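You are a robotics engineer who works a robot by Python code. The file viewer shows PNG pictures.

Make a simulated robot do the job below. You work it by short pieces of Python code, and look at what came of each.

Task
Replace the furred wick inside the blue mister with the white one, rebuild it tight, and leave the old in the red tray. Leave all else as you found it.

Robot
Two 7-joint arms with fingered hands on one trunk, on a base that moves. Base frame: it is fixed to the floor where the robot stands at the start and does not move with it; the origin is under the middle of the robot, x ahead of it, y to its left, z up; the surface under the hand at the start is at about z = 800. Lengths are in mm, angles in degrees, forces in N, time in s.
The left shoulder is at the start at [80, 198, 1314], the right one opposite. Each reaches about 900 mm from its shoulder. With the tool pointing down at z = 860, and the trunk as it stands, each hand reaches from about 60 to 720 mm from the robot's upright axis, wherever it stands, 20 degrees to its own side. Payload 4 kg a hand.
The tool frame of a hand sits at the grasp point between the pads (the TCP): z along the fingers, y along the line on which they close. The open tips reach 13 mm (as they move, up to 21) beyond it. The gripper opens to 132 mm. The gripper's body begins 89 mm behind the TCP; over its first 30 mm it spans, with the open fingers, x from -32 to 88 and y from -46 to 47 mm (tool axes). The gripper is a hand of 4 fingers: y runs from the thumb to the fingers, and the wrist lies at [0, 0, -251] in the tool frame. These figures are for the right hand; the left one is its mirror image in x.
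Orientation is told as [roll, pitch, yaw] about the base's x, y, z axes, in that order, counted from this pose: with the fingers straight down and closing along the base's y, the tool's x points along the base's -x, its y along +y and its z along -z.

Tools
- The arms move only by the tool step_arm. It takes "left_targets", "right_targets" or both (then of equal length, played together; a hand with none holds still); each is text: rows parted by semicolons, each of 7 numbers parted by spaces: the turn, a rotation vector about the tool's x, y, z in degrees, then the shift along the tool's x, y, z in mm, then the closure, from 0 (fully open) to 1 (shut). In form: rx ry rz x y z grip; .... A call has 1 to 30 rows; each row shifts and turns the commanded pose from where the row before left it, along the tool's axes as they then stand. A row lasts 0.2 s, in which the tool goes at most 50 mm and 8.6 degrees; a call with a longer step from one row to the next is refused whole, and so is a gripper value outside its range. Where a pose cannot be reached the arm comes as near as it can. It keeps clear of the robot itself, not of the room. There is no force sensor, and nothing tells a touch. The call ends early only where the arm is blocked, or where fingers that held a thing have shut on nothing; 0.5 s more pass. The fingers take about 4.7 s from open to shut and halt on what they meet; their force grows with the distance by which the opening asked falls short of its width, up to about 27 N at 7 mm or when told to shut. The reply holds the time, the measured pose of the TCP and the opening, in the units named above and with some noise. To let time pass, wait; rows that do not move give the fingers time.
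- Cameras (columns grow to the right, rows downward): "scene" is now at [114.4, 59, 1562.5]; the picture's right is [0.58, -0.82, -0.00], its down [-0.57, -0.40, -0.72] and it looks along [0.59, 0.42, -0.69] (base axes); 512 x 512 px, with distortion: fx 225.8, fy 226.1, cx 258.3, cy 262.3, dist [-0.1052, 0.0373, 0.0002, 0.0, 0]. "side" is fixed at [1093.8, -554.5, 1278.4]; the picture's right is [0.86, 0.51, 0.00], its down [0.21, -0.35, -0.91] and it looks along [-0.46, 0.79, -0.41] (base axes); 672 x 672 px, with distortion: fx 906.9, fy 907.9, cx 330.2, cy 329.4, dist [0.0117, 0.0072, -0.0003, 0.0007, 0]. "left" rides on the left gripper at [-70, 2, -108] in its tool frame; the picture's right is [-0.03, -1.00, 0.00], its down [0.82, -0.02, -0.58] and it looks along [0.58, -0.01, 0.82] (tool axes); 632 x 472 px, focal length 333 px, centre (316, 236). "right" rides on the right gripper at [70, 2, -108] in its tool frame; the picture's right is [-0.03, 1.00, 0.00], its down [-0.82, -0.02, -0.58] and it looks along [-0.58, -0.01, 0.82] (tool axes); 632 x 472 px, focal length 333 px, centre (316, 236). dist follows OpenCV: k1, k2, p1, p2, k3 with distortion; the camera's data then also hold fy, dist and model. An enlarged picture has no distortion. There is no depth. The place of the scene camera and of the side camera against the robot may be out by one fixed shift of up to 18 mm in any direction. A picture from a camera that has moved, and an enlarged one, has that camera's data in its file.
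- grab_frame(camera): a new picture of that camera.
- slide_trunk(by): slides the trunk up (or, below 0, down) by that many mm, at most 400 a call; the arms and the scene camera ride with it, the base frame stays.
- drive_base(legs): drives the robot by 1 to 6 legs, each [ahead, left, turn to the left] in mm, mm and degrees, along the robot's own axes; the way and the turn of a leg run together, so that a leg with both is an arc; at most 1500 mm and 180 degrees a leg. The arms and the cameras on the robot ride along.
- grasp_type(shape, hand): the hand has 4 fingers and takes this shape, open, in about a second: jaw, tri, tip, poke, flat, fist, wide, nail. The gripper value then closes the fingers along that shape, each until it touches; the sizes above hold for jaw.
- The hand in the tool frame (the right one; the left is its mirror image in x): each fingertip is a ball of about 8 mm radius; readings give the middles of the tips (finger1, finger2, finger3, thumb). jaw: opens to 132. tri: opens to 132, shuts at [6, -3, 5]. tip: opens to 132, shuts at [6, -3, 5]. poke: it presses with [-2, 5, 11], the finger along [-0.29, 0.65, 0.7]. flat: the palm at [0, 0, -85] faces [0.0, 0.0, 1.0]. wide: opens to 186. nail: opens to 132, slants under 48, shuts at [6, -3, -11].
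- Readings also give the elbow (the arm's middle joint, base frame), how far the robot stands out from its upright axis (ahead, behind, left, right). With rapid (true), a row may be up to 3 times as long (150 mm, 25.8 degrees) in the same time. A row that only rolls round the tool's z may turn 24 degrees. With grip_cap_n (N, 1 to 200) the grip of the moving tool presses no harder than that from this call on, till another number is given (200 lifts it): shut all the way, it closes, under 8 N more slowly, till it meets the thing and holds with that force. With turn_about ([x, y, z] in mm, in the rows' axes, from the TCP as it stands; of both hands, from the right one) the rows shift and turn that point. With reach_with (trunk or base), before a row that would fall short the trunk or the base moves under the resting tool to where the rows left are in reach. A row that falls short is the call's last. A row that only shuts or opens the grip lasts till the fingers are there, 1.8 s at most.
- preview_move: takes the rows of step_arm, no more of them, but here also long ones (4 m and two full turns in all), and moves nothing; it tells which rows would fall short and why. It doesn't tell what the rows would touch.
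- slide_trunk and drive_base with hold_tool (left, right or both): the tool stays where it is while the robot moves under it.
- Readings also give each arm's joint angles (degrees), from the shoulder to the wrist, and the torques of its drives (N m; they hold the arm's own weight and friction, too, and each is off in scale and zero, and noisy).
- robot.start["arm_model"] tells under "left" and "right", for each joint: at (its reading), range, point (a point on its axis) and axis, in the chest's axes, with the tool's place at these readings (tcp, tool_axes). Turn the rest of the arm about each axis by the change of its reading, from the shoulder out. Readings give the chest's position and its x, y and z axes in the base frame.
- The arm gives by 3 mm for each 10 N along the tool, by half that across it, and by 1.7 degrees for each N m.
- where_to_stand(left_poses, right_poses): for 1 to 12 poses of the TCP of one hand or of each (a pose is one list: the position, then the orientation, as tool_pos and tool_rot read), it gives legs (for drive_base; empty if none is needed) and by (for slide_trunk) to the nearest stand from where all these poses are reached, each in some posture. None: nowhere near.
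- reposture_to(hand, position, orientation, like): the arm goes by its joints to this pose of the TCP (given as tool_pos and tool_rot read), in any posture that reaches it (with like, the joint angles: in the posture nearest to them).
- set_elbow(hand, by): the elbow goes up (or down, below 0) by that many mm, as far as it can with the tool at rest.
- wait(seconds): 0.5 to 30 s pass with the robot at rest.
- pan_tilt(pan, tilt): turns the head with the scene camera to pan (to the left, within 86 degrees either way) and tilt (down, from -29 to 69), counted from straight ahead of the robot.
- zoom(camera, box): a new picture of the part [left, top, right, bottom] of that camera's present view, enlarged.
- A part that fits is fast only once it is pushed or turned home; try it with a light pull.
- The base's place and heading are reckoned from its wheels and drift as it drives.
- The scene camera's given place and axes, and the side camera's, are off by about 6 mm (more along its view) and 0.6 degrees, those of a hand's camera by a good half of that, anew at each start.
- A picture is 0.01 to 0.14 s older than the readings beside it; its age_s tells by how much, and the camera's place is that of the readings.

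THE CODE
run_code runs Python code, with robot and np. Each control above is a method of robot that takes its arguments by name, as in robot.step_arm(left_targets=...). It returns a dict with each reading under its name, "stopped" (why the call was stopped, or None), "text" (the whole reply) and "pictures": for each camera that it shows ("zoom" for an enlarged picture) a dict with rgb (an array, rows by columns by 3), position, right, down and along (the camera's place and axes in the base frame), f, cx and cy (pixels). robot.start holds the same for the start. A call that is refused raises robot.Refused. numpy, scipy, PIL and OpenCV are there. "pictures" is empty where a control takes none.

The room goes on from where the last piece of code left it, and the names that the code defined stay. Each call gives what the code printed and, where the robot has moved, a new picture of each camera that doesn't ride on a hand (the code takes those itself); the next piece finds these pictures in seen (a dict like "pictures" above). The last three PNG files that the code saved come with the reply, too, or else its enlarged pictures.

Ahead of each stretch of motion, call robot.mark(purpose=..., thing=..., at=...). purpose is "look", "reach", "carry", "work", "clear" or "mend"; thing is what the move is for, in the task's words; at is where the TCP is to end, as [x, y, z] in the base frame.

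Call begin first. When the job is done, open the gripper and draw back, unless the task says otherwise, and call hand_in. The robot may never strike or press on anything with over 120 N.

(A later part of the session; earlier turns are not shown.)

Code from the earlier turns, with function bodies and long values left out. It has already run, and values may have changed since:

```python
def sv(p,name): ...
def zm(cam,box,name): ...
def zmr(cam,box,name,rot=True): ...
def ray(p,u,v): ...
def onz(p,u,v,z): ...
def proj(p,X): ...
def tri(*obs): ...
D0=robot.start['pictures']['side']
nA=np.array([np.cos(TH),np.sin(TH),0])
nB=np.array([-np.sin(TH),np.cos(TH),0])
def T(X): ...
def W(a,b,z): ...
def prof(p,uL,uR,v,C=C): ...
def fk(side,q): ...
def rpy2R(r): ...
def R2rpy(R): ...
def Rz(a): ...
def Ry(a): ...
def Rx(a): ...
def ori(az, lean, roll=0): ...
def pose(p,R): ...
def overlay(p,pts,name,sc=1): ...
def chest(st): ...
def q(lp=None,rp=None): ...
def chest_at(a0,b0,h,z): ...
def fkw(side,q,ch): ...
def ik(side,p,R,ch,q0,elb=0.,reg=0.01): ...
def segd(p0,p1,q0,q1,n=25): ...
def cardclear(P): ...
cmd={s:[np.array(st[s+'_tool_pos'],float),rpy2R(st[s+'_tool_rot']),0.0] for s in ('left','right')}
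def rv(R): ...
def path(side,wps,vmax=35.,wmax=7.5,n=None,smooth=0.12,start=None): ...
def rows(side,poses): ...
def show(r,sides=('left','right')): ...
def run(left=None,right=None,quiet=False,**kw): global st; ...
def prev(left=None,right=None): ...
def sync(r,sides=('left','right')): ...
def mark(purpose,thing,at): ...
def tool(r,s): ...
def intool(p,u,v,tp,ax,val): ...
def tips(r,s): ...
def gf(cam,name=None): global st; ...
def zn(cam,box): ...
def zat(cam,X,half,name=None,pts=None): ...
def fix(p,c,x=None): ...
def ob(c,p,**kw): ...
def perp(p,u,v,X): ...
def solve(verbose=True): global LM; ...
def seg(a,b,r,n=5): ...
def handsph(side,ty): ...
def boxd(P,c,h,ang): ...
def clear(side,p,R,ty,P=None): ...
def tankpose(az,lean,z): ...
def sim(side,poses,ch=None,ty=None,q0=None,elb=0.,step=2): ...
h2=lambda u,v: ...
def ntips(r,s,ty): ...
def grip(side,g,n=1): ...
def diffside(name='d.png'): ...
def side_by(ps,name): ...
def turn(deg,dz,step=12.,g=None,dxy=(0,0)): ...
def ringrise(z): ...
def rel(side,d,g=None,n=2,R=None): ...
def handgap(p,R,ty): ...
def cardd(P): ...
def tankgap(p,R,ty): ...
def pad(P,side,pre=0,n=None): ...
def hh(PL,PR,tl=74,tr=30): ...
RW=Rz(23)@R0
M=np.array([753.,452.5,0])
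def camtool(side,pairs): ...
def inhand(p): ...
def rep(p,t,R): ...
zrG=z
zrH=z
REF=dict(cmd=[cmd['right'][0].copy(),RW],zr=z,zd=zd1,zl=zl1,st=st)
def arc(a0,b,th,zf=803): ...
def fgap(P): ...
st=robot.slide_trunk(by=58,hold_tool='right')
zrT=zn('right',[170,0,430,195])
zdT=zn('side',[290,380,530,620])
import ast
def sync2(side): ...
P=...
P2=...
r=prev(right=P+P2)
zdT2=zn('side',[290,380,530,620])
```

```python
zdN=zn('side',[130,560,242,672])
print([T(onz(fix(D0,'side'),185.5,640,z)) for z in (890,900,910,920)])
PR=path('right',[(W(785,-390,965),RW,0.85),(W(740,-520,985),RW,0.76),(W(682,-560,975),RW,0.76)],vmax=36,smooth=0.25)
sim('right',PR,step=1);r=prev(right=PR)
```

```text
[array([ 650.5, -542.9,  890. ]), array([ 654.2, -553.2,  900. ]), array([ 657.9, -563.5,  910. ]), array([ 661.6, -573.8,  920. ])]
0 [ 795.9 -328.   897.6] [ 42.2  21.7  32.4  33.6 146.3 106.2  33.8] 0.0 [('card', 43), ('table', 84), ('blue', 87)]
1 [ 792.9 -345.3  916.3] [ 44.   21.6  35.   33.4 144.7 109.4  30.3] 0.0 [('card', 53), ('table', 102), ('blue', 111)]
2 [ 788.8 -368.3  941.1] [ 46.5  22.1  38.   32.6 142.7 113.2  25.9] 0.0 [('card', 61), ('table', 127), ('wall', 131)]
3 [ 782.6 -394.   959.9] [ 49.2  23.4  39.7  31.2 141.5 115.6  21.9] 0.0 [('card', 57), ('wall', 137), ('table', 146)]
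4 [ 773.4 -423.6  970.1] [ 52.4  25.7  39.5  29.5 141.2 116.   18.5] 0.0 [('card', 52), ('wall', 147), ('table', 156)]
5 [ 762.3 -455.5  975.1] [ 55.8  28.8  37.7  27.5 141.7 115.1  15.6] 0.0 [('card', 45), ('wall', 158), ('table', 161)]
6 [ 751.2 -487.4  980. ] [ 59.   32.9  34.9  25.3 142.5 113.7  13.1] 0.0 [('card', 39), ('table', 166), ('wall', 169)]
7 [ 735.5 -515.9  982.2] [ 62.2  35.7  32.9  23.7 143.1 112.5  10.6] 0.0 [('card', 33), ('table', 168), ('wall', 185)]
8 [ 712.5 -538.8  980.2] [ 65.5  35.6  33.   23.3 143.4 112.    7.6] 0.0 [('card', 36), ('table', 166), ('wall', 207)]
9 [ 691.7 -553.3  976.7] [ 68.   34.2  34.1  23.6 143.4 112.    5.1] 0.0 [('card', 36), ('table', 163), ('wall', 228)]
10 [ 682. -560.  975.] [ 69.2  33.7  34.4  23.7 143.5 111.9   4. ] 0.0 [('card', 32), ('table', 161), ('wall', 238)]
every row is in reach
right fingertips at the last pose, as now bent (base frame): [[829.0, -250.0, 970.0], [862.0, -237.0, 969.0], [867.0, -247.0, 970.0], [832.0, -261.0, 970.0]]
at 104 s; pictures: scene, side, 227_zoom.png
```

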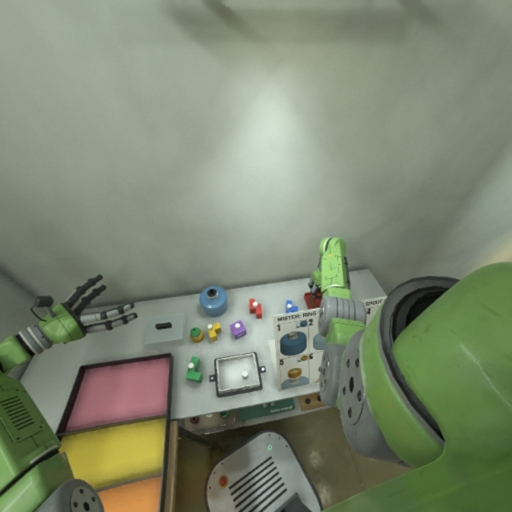

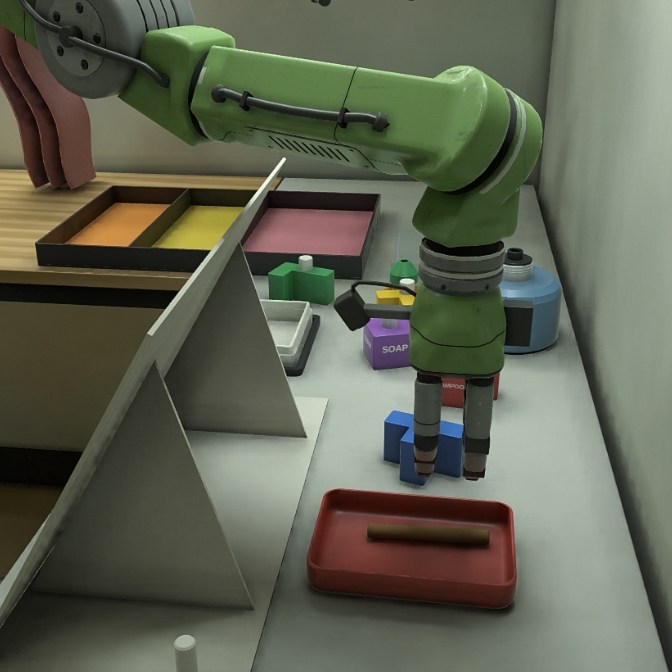

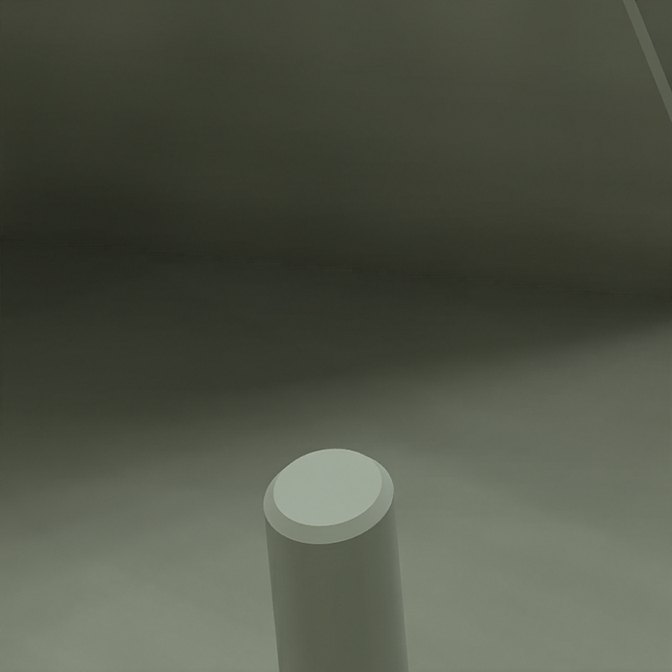

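```python
PR=path('right',[(W(785,-390,965),RW,0.85),(W(740,-520,985),RW,0.76),(W(677,-563,968),RW,0.76)],vmax=36,smooth=0.25)
mark('reach','white wick',W(676,-563,900))
run(right=PR,grip_cap_n=14);print(fgap(fkw('right',st['right_joint angles'],chest(st))[2]))
pr=gf('right','r.png');zrN=zn('right',[196,10,436,190]);sv(zrN,'z1.png');zdN2=zn('side',[60,432,300,672]);sv(zdN2,'z2.png')
```

```text
right pos [ 843.  -253.4  966.5] bench [ 677.  -562.6  966.5] rot [0.2, 0.1, 23.2] w 31.2 err [-0.2  0.3 -1.5] [0.1 0.2 0.2]
   q [69.8, 35.0, 31.5, 23.7, 144.7, 109.8, 4.2] tq [-1.79, 13.57, 9.17, 8.08, -0.2, 0.18, 0.08] elbow [ 481.3 -328.5 1253.8]
chest [147.9, 97.1, 1427.4] base [141.9, 97.8, 42.8] card [174, 154, 123] t 106.5
114
at 107 s; pictures: scene, side, r.png, z1.png, z2.png
```

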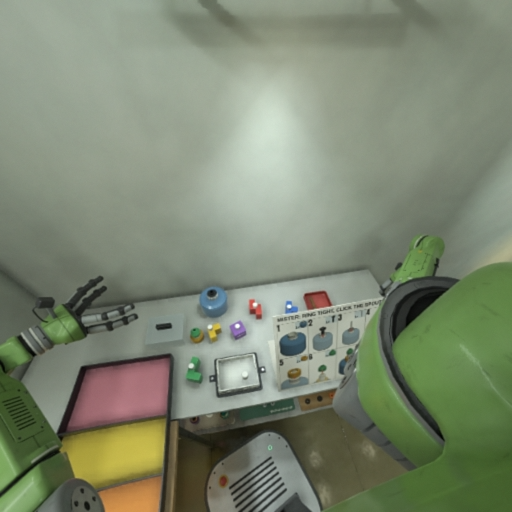

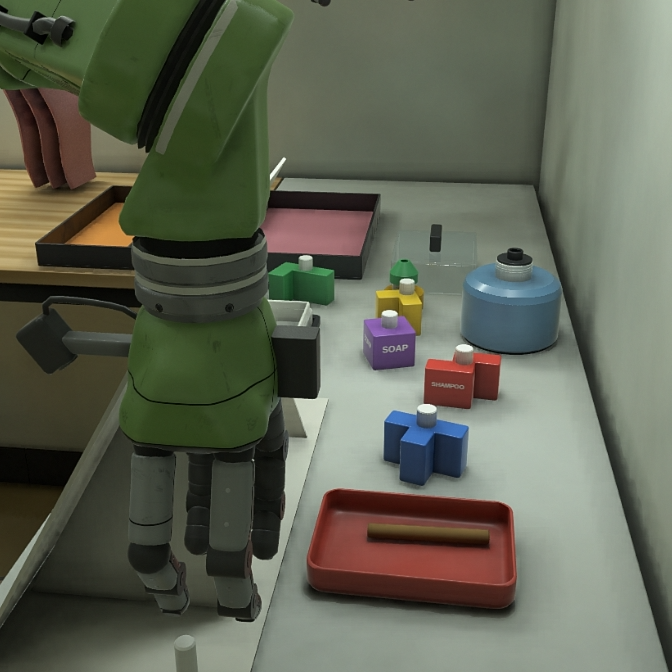

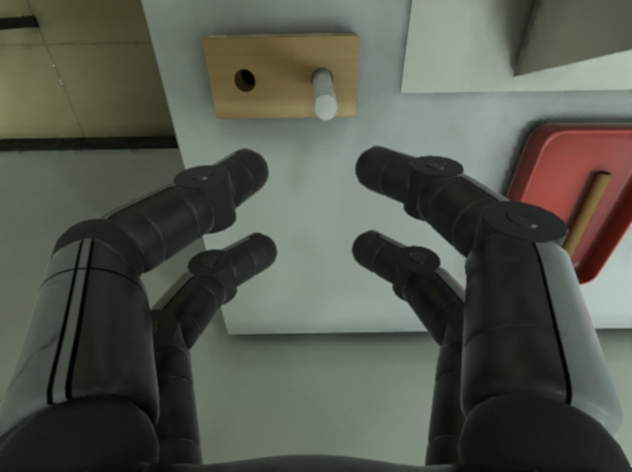

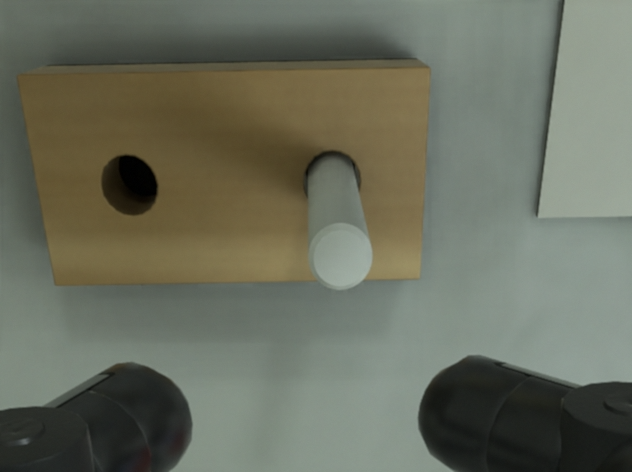

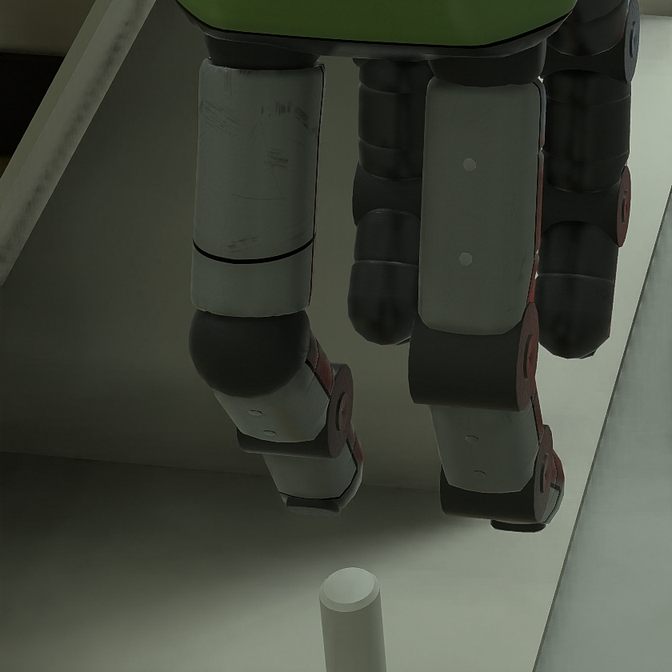

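```python
t,R=tool(st,'right');t=(t+cmd['right'][0])/2;fr=rep(zrN,t,R);fd=fix(zdN2,'side')
wt=tri((fr,341,258.5),(fd,350,586));f1=tri((fr,479,416),(fd,383,310));f2=tri((rep(pr,t,R),370,249),(fd,574,321))
for n,x in(('top',wt),('f1',f1),('f2',f2)): print(n,T(x[0]),x[1],R.T@(x[0]-t))
for z in (830,840): print('hole',T(onz(fr,332,178,z)))
print(T(onz(fd,355,671,wt[0][2]-17)))
print(st['right_fingertips'])
overlay(fr,[wt[0]-[0,0,d] for d in (0,20,40,60,70)],'z1.png',2);overlay(fix(zdN,'side'),[wt[0]-[0,0,d] for d in (0,10,20)],'z2.png')
print('old: thumb,f1 in hand',onz(inhand(zrG),92,278,5),onz(inhand(zrG),510,276,5),'now',onz(inhand(zrN),131,423,5),onz(inhand(zrN),479,416,5),'old wick held',onz(inhand(zrH),318,322,-4))
```

```text
top [ 653.3 -555.3  900. ] [1.3, 1.3] [23.6  7.4 67.4]
f1 [ 660.3 -537.6  957.2] [0.1, 0.1] [16.6 25.2 10.1]
f2 [ 699.  -537.4  957.8] [0.5, 0.5] [-22.1  25.3   9.5]
hole [ 649.5 -556.1  830. ]
hole [ 647.8 -556.3  840. ]
[ 655.8 -560.2  883. ]
[[17.3, 22.0, 4.9], [-18.2, 24.4, 5.2], [-18.4, -23.4, 5.1], [19.7, -24.6, 4.2]]
old: thumb,f1 in hand [ 19.3 -22.1   5. ] [18.8 21.8  5. ] now [ 18.6 -24.5   5. ] [18.8 24.2  5. ] old wick held [18.2  1.6 -4. ]
at 107 s; pictures: z1.png, z2.png
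```

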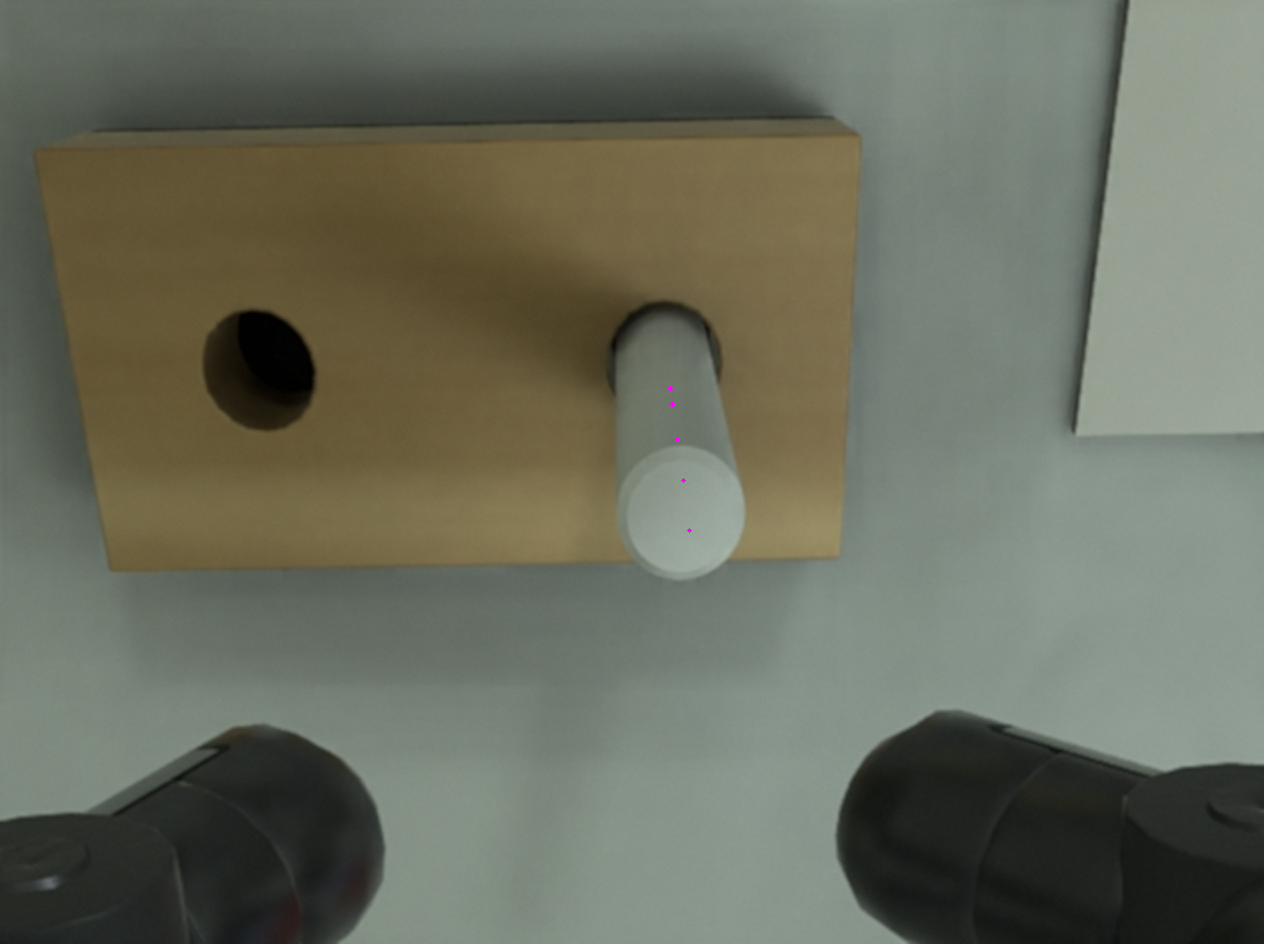

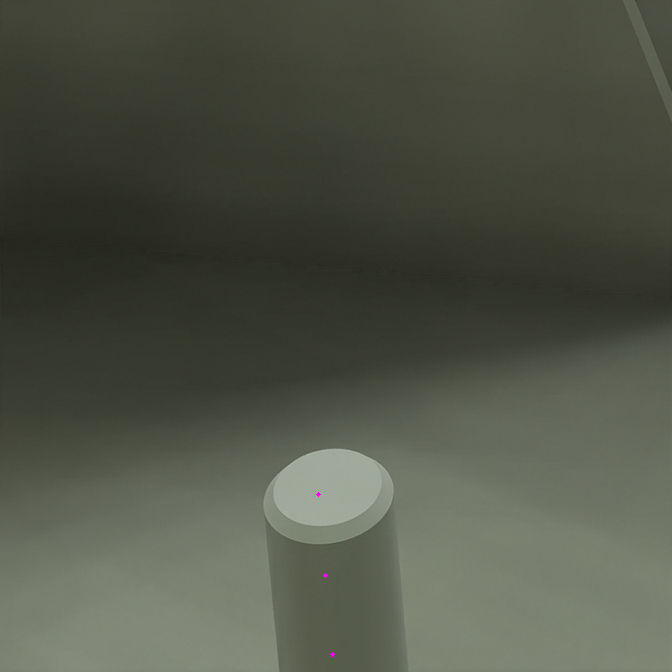

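```python
e=np.mean([perp(fd,383,310,t+R@np.array([18,23.5,5])),perp(fd,574,321,t+R@np.array([-18,24,5]))],0)
fd2=dict(fd);fd2['position']=fd['position']+e;eN=e
wt=tri((fr,341,258.5),(fd2,350,586));print(T(e),T(wt[0]),wt[1],R.T@(wt[0]-t))
wn=onz(fr,341,258.5,wt[0][2]);print(T(wn))
pN=wn-RW@np.array([18.5,1.2,-5.0])+[0,0,0.5];print(T(pN))
P=path('right',[(pN+[0,0,25],RW,0.78),(pN,RW,0.8)],vmax=16)
sim('right',P,step=2)
mark('reach','white wick',pN)
run(right=P);print(fgap(fkw('right',st['right_joint angles'],chest(st))[2]))
zrN3=zn('right',[226,90,406,225]);sv(zrN3,'z1.png');zdN3=zn('side',[120,512,280,672]);sv(zdN3,'z2.png')
```

```text
[-3.6  1.   2.5] [ 651.2 -556.   904.8] [0.3, 0.3] [25.6  6.7 62.5]
[ 650.9 -556.1  904.8]
[ 669.4 -557.3  900.3]
0 [ 676.2 -562.4  963.5] [ 69.7  33.1  32.7  24.7 144.5 109.9   4.4] 0.0 [('card', 28), ('table', 149), ('wall', 244)]
2 [ 672.2 -559.4  940.9] [ 69.8  32.7  30.1  25.2 146.2 106.4   6.1] 0.0 [('card', 23), ('table', 127), ('wall', 248)]
4 [ 669.4 -557.3  914.9] [ 69.9  33.9  25.6  24.8 148.5 101.5   8.3] 0.0 [('card', 27), ('table', 101), ('wall', 251)]
6 [ 669.4 -557.3  900.3] [ 69.9  35.9  22.   23.9 150.   98.    9.8] 0.0 [('card', 33), ('table', 86), ('wall', 251)]
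right pos [ 834.4 -252.4  899.8] bench [ 669.4 -558.4  899.8] rot [0.2, 0.1, 23.2] w 24.9 err [ 0.4 -0.9 -0.5] [0.1 0.2 0.2]
   q [70.0, 38.0, 19.6, 23.4, 150.4, 97.3, 9.8] tq [-0.92, 13.23, 9.03, 7.12, -0.18, 0.13, -0.03] elbow [ 480.4 -326.8 1237.2]
chest [147.8, 97.2, 1427.4] base [141.9, 97.8, 42.8] card [146, 97, 81] t 108.4
57
at 108 s; pictures: scene, side, z1.png, z2.png
```

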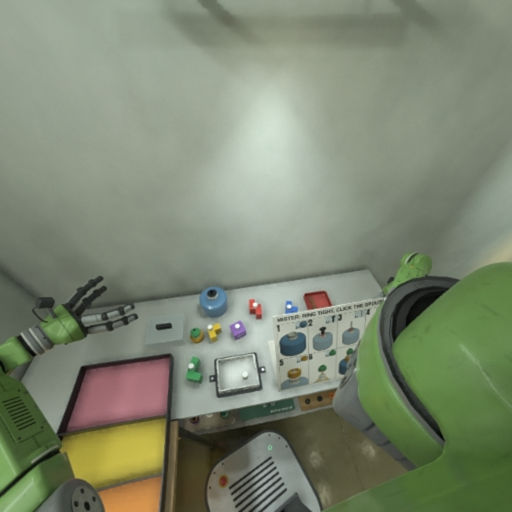

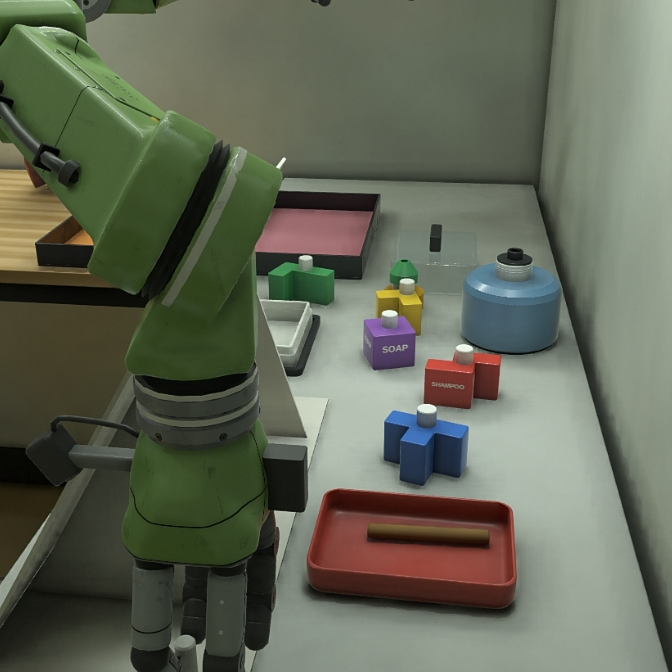

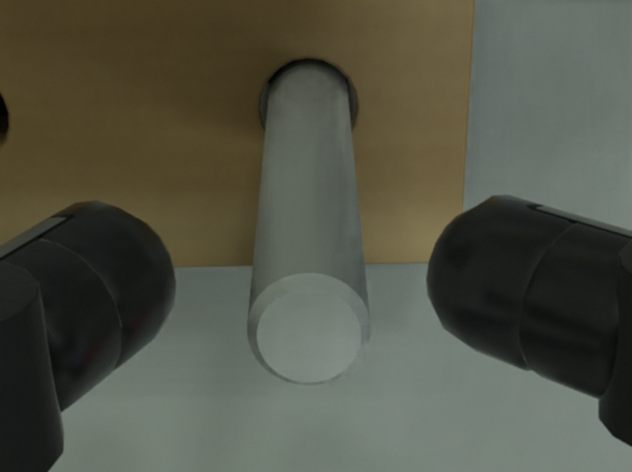

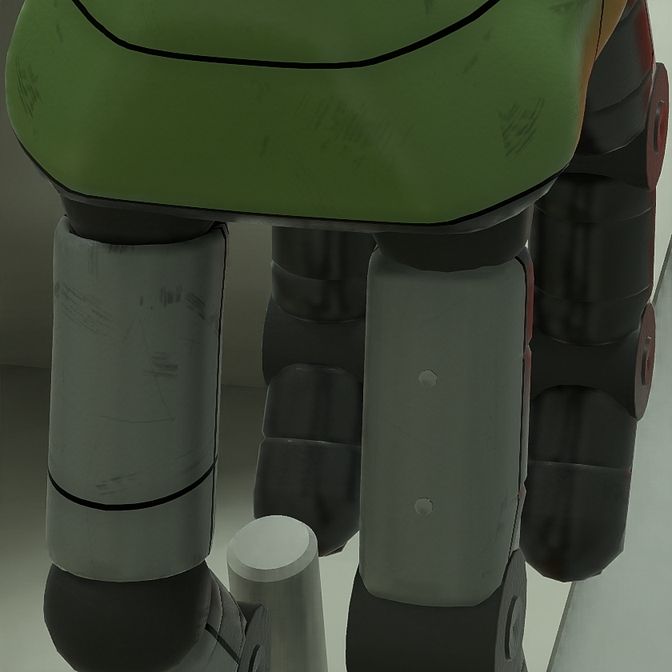

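```python
t,R=tool(st,'right');t=(t+cmd['right'][0])/2;fr=rep(zrN3,t,R);fd=fix(zdN3,'side')
e=np.mean([perp(fd,308,505,t+R@np.array([18,21,5])),perp(fd,574,527,t+R@np.array([-18,21,5]))],0);print(T(e),T(eN))
for ee in (e,eN):
    fd2=dict(fd);fd2['position']=fd['position']+ee
    x=tri((fr,309,338),(fd2,272,542));print(R.T@(x[0]-t),x[1],T(x[0]))
print(onz(inhand(zrN3),93,280,5),onz(inhand(zrN3),509,276,5),st['right_fingertips'])
```

```text
[-3.9  1.4  2.7] [-3.6  1.   2.5]
[17.8  0.7 -6.9] [0.1, 0.1] [ 651.6 -557.2  907. ]
[17.6  0.7 -6.4] [0.0, 0.0] [ 651.8 -557.2  906.5]
[ 19.1 -22.    5. ] [18.8 21.7  5. ] [[18.3, 20.9, 4.7], [-17.6, 20.5, 5.3], [-17.7, -20.2, 5.2], [18.6, -21.4, 6.4]]
at 108 s; pictures: none, as the robot has not moved
```

```python
pN2=cmd['right'][0]-0.7*nA-0.6*nB+[0,0,1.2]
mark('reach','white wick',pN2)
run(right=[(pN2,RW,0.82),(pN2,RW,1.0),(pN2,RW,1.0)],grip_cap_n=14)
print(st['right_fingertips'])
zrN4=zn('right',[226,90,406,225]);sv(zrN4,'z1.png');zdN4=zn('side',[120,512,280,672]);sv(zdN4,'z2.png')
```

```text
right pos [ 832.7 -253.1  900.5] bench [ 667.6 -558.3  900.5] rot [0.1, 0.2, 23.2] w 2.3 err [-0.9 -0.8 -1. ] [0.  0.2 0.2]
   q [70.1, 37.8, 19.9, 23.6, 150.3, 97.7, 9.6] tq [-1.28, 13.97, 9.11, 6.51, -0.16, -0.03, -0.05] elbow [ 479.7 -329.2 1236. ]
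chest [147.8, 97.2, 1427.4] base [141.9, 97.8, 42.8] card [147, 99, 81] t 110.5
[[17.5, 12.4, 5.0], [-18.0, 5.7, 3.5], [-18.1, -6.0, 4.1], [19.1, -9.2, 4.9]]
at 110 s; pictures: scene, side, z1.png, z2.png
```

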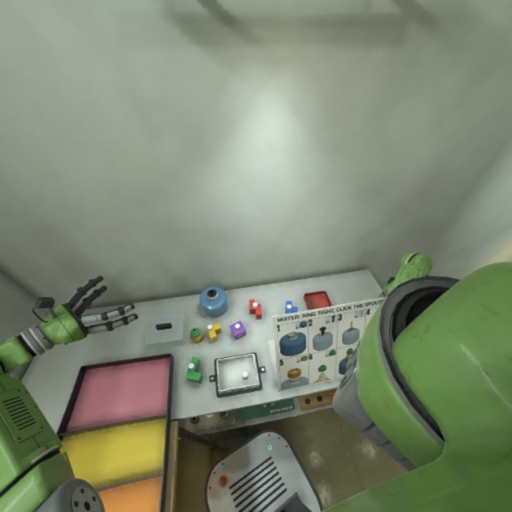

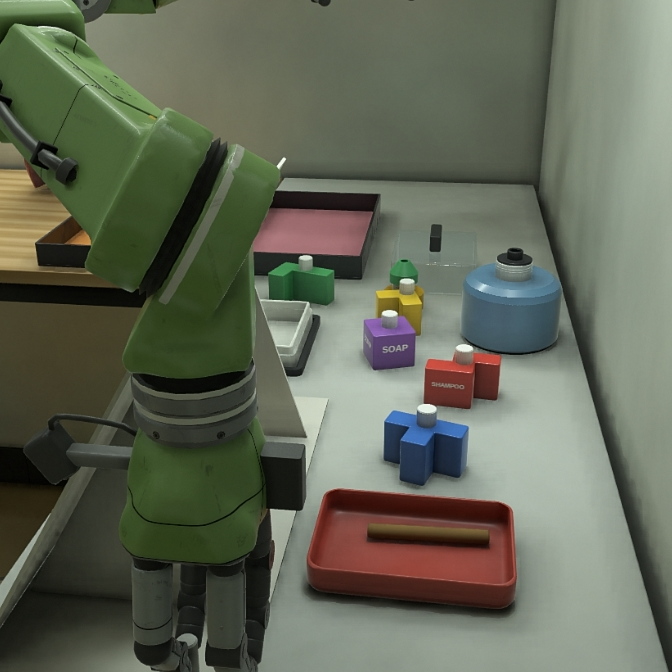

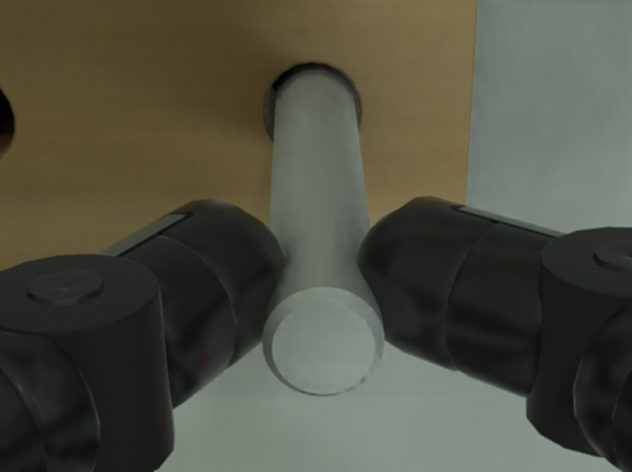

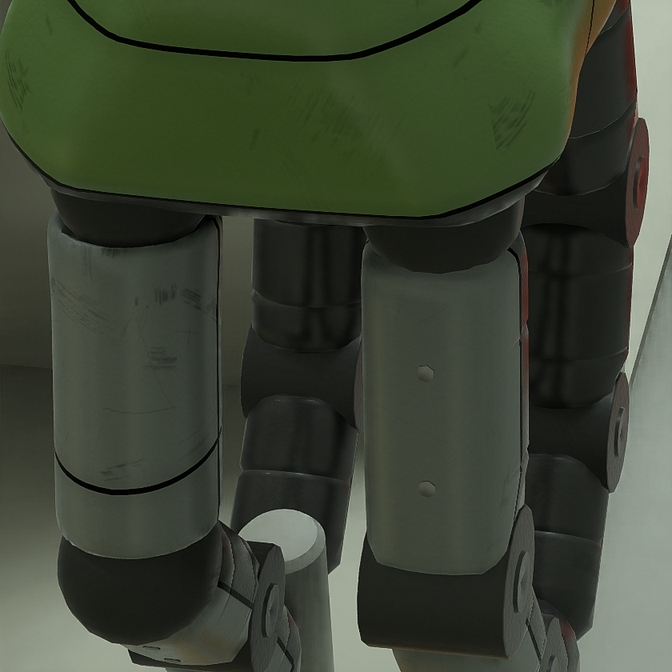

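```python
print(onz(inhand(zrN4),323,348,-5.7))
pN3=cmd['right'][0]+2.0*nA+0.3*nB+[0,0,0.5]
mark('mend','white wick',pN3)
run(right=[(cmd['right'][0],RW,0.86),(pN3,RW,0.86)])
print(st['right_fingertips'])
zrN5=zn('right',[226,90,406,225]);sv(zrN5,'z1.png');zdN5=zn('side',[120,512,280,672]);sv(zdN5,'z2.png')
```

```text
[16.2  2.  -5.7]
right pos [ 836.4 -250.8  900.9] bench [ 671.9 -557.7  900.9] rot [0.1, 0.2, 23.2] w 17.7 err [ 1.1  0.4 -1.1] [0.  0.2 0.2]
   q [69.9, 38.4, 19.3, 23.3, 150.4, 97.3, 9.9] tq [-1.35, 13.88, 8.98, 6.84, -0.12, 0.0, -0.04] elbow [ 481.2 -330.1 1235.5]
chest [147.9, 97.2, 1427.4] base [141.9, 97.8, 42.8] card [146, 98, 82] t 112.1
[[17.7, 17.0, 5.4], [-18.5, 16.4, 5.2], [-17.4, -17.4, 6.3], [19.2, -16.7, 5.8]]
at 112 s; pictures: scene, side, z1.png, z2.png
```

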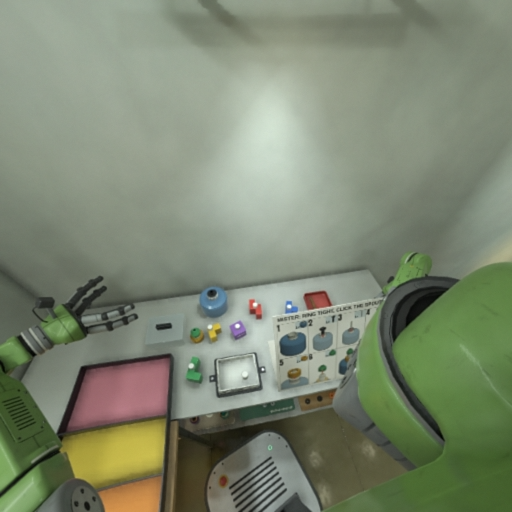

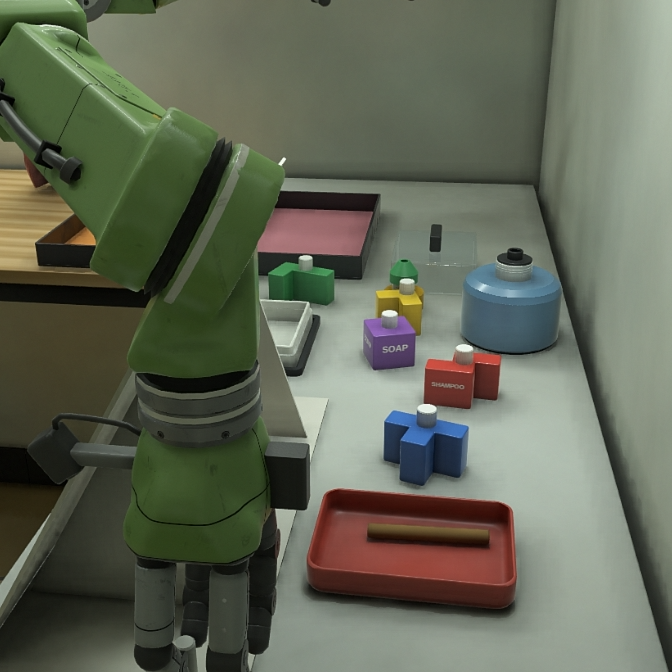

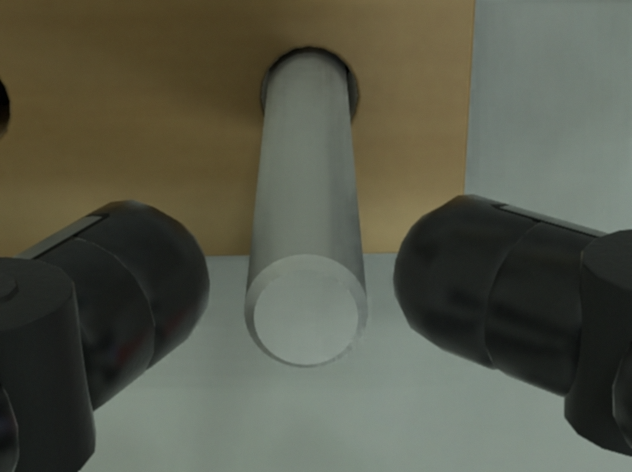

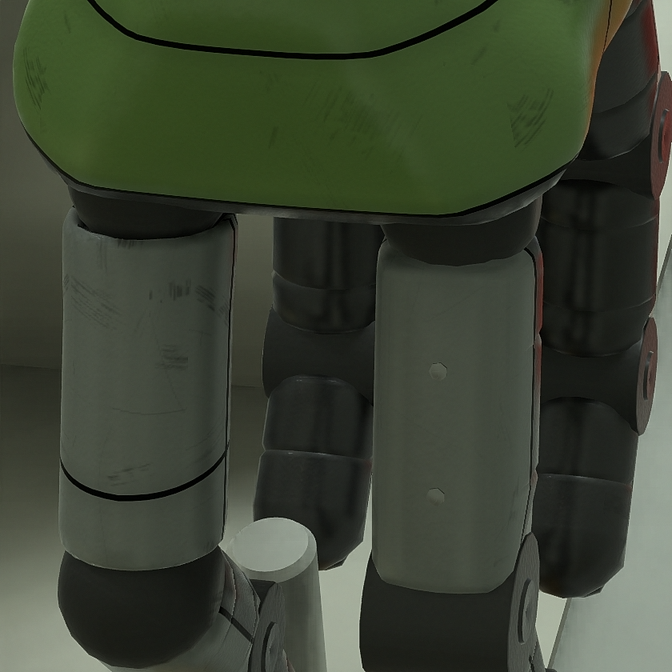

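```python
print(onz(inhand(zrN5),306,319,-5.5))
mark('reach','white wick',pN3)
run(right=grip('right',1.0,2),grip_cap_n=14,quiet=True);print(st['right_fingertips'])
zrN6=zn('right',[226,70,406,205])
ft=st['right_fingertips'];assert ft[0][1]-ft[3][1]>19
p0=cmd['right'][0]-1.0*nB
mark('carry','white wick',p0+[0,0,62])
run(right=[(p0+[0,0,z],RW,1.) for z in (3,9,18,28,39,50,58,62)]);print(st['right_fingertips'])
zrN7=zn('right',[226,70,406,205]);side_by([zrN6,zrN7],'z1.png');pr=gf('right','r.png')
```

```text
[19.2  0.4 -5.5]
[[18.0, 11.9, 6.8], [-18.4, 6.5, 4.3], [-17.7, -5.1, 3.5], [19.2, -9.9, 6.7]]
right pos [ 836.6 -252.   963.5] bench [ 671.6 -558.9  963.5] rot [0.1, 0.2, 23.2] w 2.0 err [ 0.9  0.2 -0.5] [0.  0.2 0.2]
   q [70.0, 32.2, 32.8, 26.0, 143.9, 111.0, 3.3] tq [-0.8, 13.27, 9.52, 6.89, -0.17, 0.17, -0.05] elbow [ 474.  -323.1 1249.1]
chest [147.9, 97.2, 1427.4] base [141.9, 97.8, 42.8] card [170, 149, 114] t 115.9
[[18.0, 11.9, 6.8], [-18.4, 6.5, 4.3], [-17.8, -6.3, 4.3], [18.9, -11.1, 5.9]]
at 116 s; pictures: scene, side, z1.png, r.png
```

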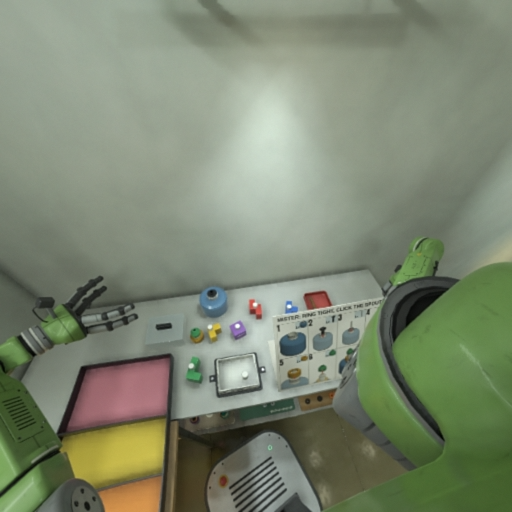

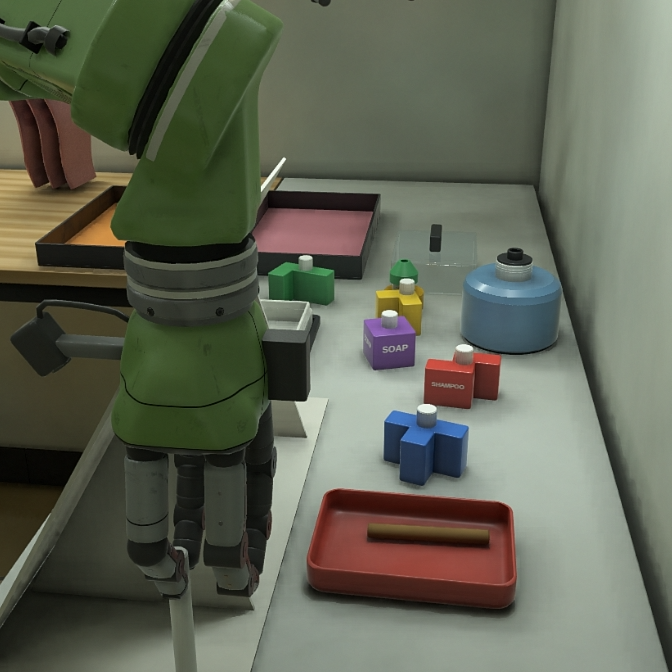

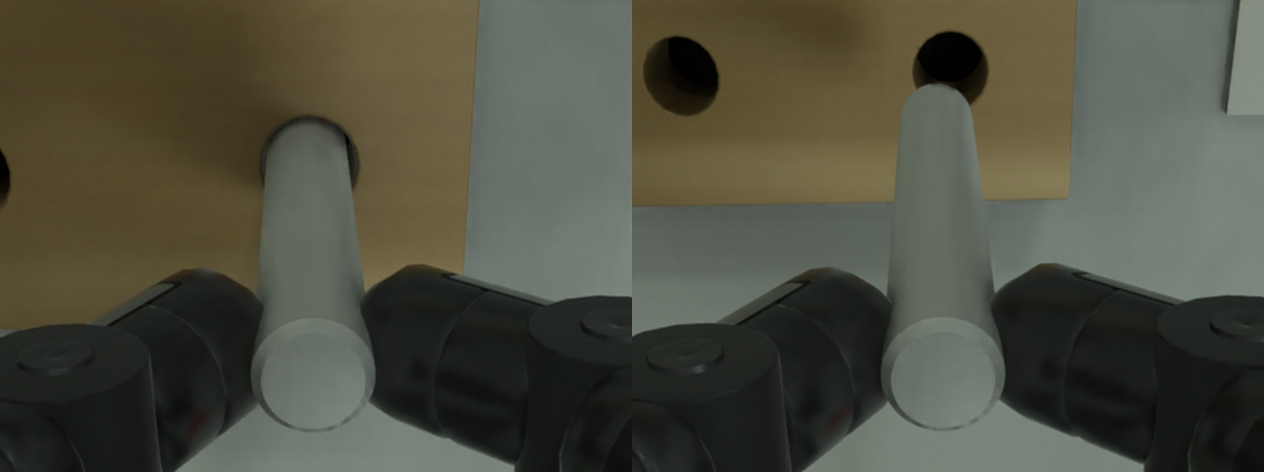

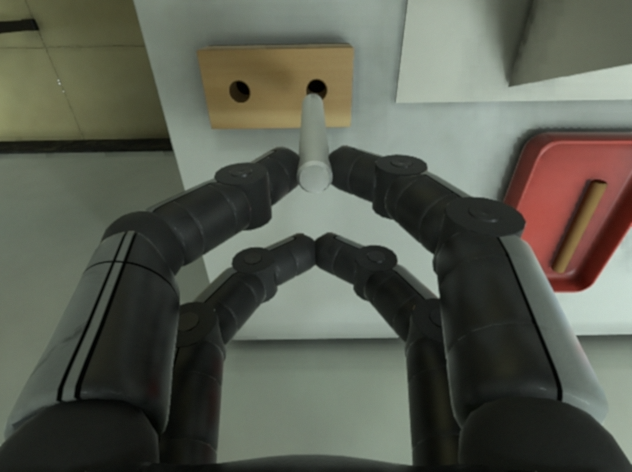

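```python
PR=path('right',[(W(725,-520,1025),RW,None),(W(805,-250,1135),RW,None),(REF['cmd'][0]+[0,0,181],RW,None)],vmax=40,smooth=0.15)
print(len(PR));sim('right',PR,step=2);r=prev(right=PR)
```

```text
22
0 [ 678.8 -552.9  973.2] [ 68.9  30.3  35.6  27.  142.6 113.4   3.4] 0.0 [('card', 24), ('table', 159), ('wall', 241)]
2 [ 715.9 -519.  1015.5] [ 63.7  29.3  41.9  26.9 138.3 121.2   4.3] 0.0 [('card', 57), ('table', 201), ('wall', 204)]
4 [ 743.  -459.3 1049.7] [ 57.2  22.8  52.5  28.7 132.5 130.6   5.1] 0.0 [('card', 85), ('wall', 177), ('table', 236)]
6 [ 763.4 -390.4 1077.8] [ 49.7  16.3  62.2  29.8 126.8 138.8   6.8] 0.0 [('card', 108), ('wall', 157), ('table', 264)]
8 [ 783.8 -321.5 1105.9] [ 41.8  13.7  69.1  28.9 121.6 145.6   9.5] 0.0 [('card', 133), ('wall', 136), ('bluek', 258)]
10 [ 803.5 -251.7 1131.7] [ 33.6  14.4  72.9  26.6 117.3 150.9  13.3] 0.0 [('wall', 116), ('card', 160), ('bluek', 260)]
12 [ 820.8 -178.8 1149.6] [ 25.1  17.4  72.8  25.  114.2 154.4  18.8] 0.0 [('wall', 99), ('card', 183), ('bluek', 274)]
14 [ 837.2 -104.9 1164.7] [ 16.9  23.6  68.4  23.9 112.5 156.4  25.3] 0.0 [('wall', 83), ('card', 192), ('redk', 291)]
16 [ 853.5  -31.  1179.8] [  9.2  33.4  59.1  23.6 112.3 156.6  32.8] 0.0 [('wall', 66), ('card', 201), ('redk', 304)]
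18 [ 869.9   42.9 1194.9] [  2.4  47.   43.5  24.5 114.9 153.7  42.2] 0.0 [('wall', 50), ('card', 219), ('redk', 330)]
20 [ 884.3  107.6 1208.2] [ -3.   64.2  22.6  24.8 121.6 145.6  54.3] 0.0 [('wall', 36), ('card', 254), ('yelk', 352)]
21 [ 887.1  120.5 1210.8] [ -4.   68.9  16.9  24.5 123.8 142.7  57.5] 0.0 [('wall', 33), ('card', 265), ('yelk', 356)]
every row is in reach
right fingertips at the last pose, as now bent (base frame): [[747.0, 462.0, 1205.0], [783.0, 470.0, 1207.0], [787.0, 459.0, 1207.0], [755.0, 440.0, 1205.0]]
at 116 s; pictures: scene, side
```

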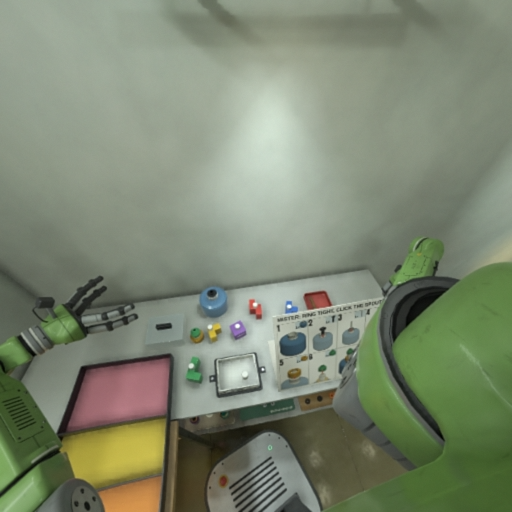

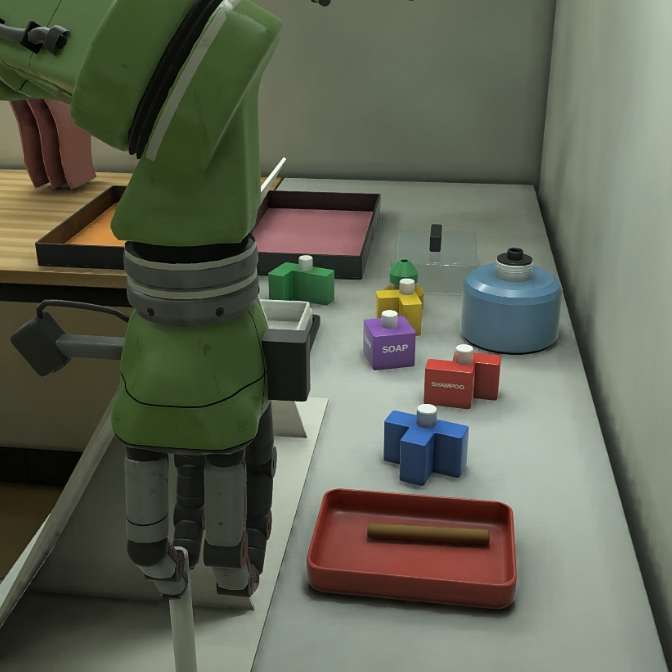

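```python
mark('carry','white wick',REF['cmd'][0])
run(right=PR);ft=st['right_fingertips'];print(ft)
assert not st['stopped'] and ft[0][1]-ft[3][1]>19
st=robot.slide_trunk(by=-180)
for s in ('left','right'): cmd[s][0]=cmd[s][0]+[0,0,-180]
show(st)
for s in ('left','right'): cmd[s][0]=sync2(s)
zr=zn('right',[226,40,406,175]);zd1=zn('side',[440,140,600,300]);zl1=zat('left',M+[0,0,965],100)
side_by([REF['zr'],zr],'z1.png');overlay(zd1,[[0,0,0]],'z2.png',2);overlay(zl1,[[0,0,0]],'z3.png',2)
```

```text
right pos [ 768.7  457.2 1210.3] bench [ 886.2  120.5 1210.3] rot [0.1, 0.2, 23.2] w 1.9 err [-0.8 -0.3 -0.5] [0.  0.2 0.2]
   q [-3.4, 67.9, 14.8, 30.1, 119.7, 148.3, 52.5] tq [-0.94, 16.09, 9.1, 6.79, -0.09, 0.04, -0.06] elbow [ 614.9    1.1 1379.2]
chest [146.5, 101.6, 1426.6] base [141.9, 97.8, 42.8] card [323, 349, 462] t 121.6
[[18.0, 11.9, 6.8], [-18.4, 6.5, 4.3], [-17.8, -6.3, 4.3], [18.9, -11.1, 5.9]]
left pos [ 483.9  570.4 1024.1] bench [ 668.3  336.  1024.1] rot [-0.5, -77.8, -21.6] w 131.3 err [-1.   1.7  0.7] [-0.   0.  -0.1]
   q [20.3, -17.5, 71.7, 53.6, 111.6, -108.2, 53.0] tq [-1.42, 9.8, 11.95, 6.01, 0.86, 0.96, 0.07] elbow [ 261.3  316.1 1019.9]
right pos [ 769.7  456.4 1032.5] bench [ 886.8  119.4 1032.5] rot [0.1, 0.1, 23.2] w 1.9 err [ 0.2 -1.1  1.7] [0.1 0.1 0.2]
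   q [-3.4, 68.1, 14.4, 30.6, 119.4, 148.7, 52.2] tq [-0.85, 16.1, 8.59, 7.35, -0.05, 0.01, 0.02] elbow [ 611.8    2.4 1199.1]
chest [144.8, 100.6, 1248.4] base [141.9, 97.8, 42.8] card [157, 202, 357] t 124.3
cmd shift [-1.   0.7 -0.6]
cmd shift [-0.5 -0.2  1.5]
at 124 s; pictures: scene, side, z1.png, z2.png, z3.png
```

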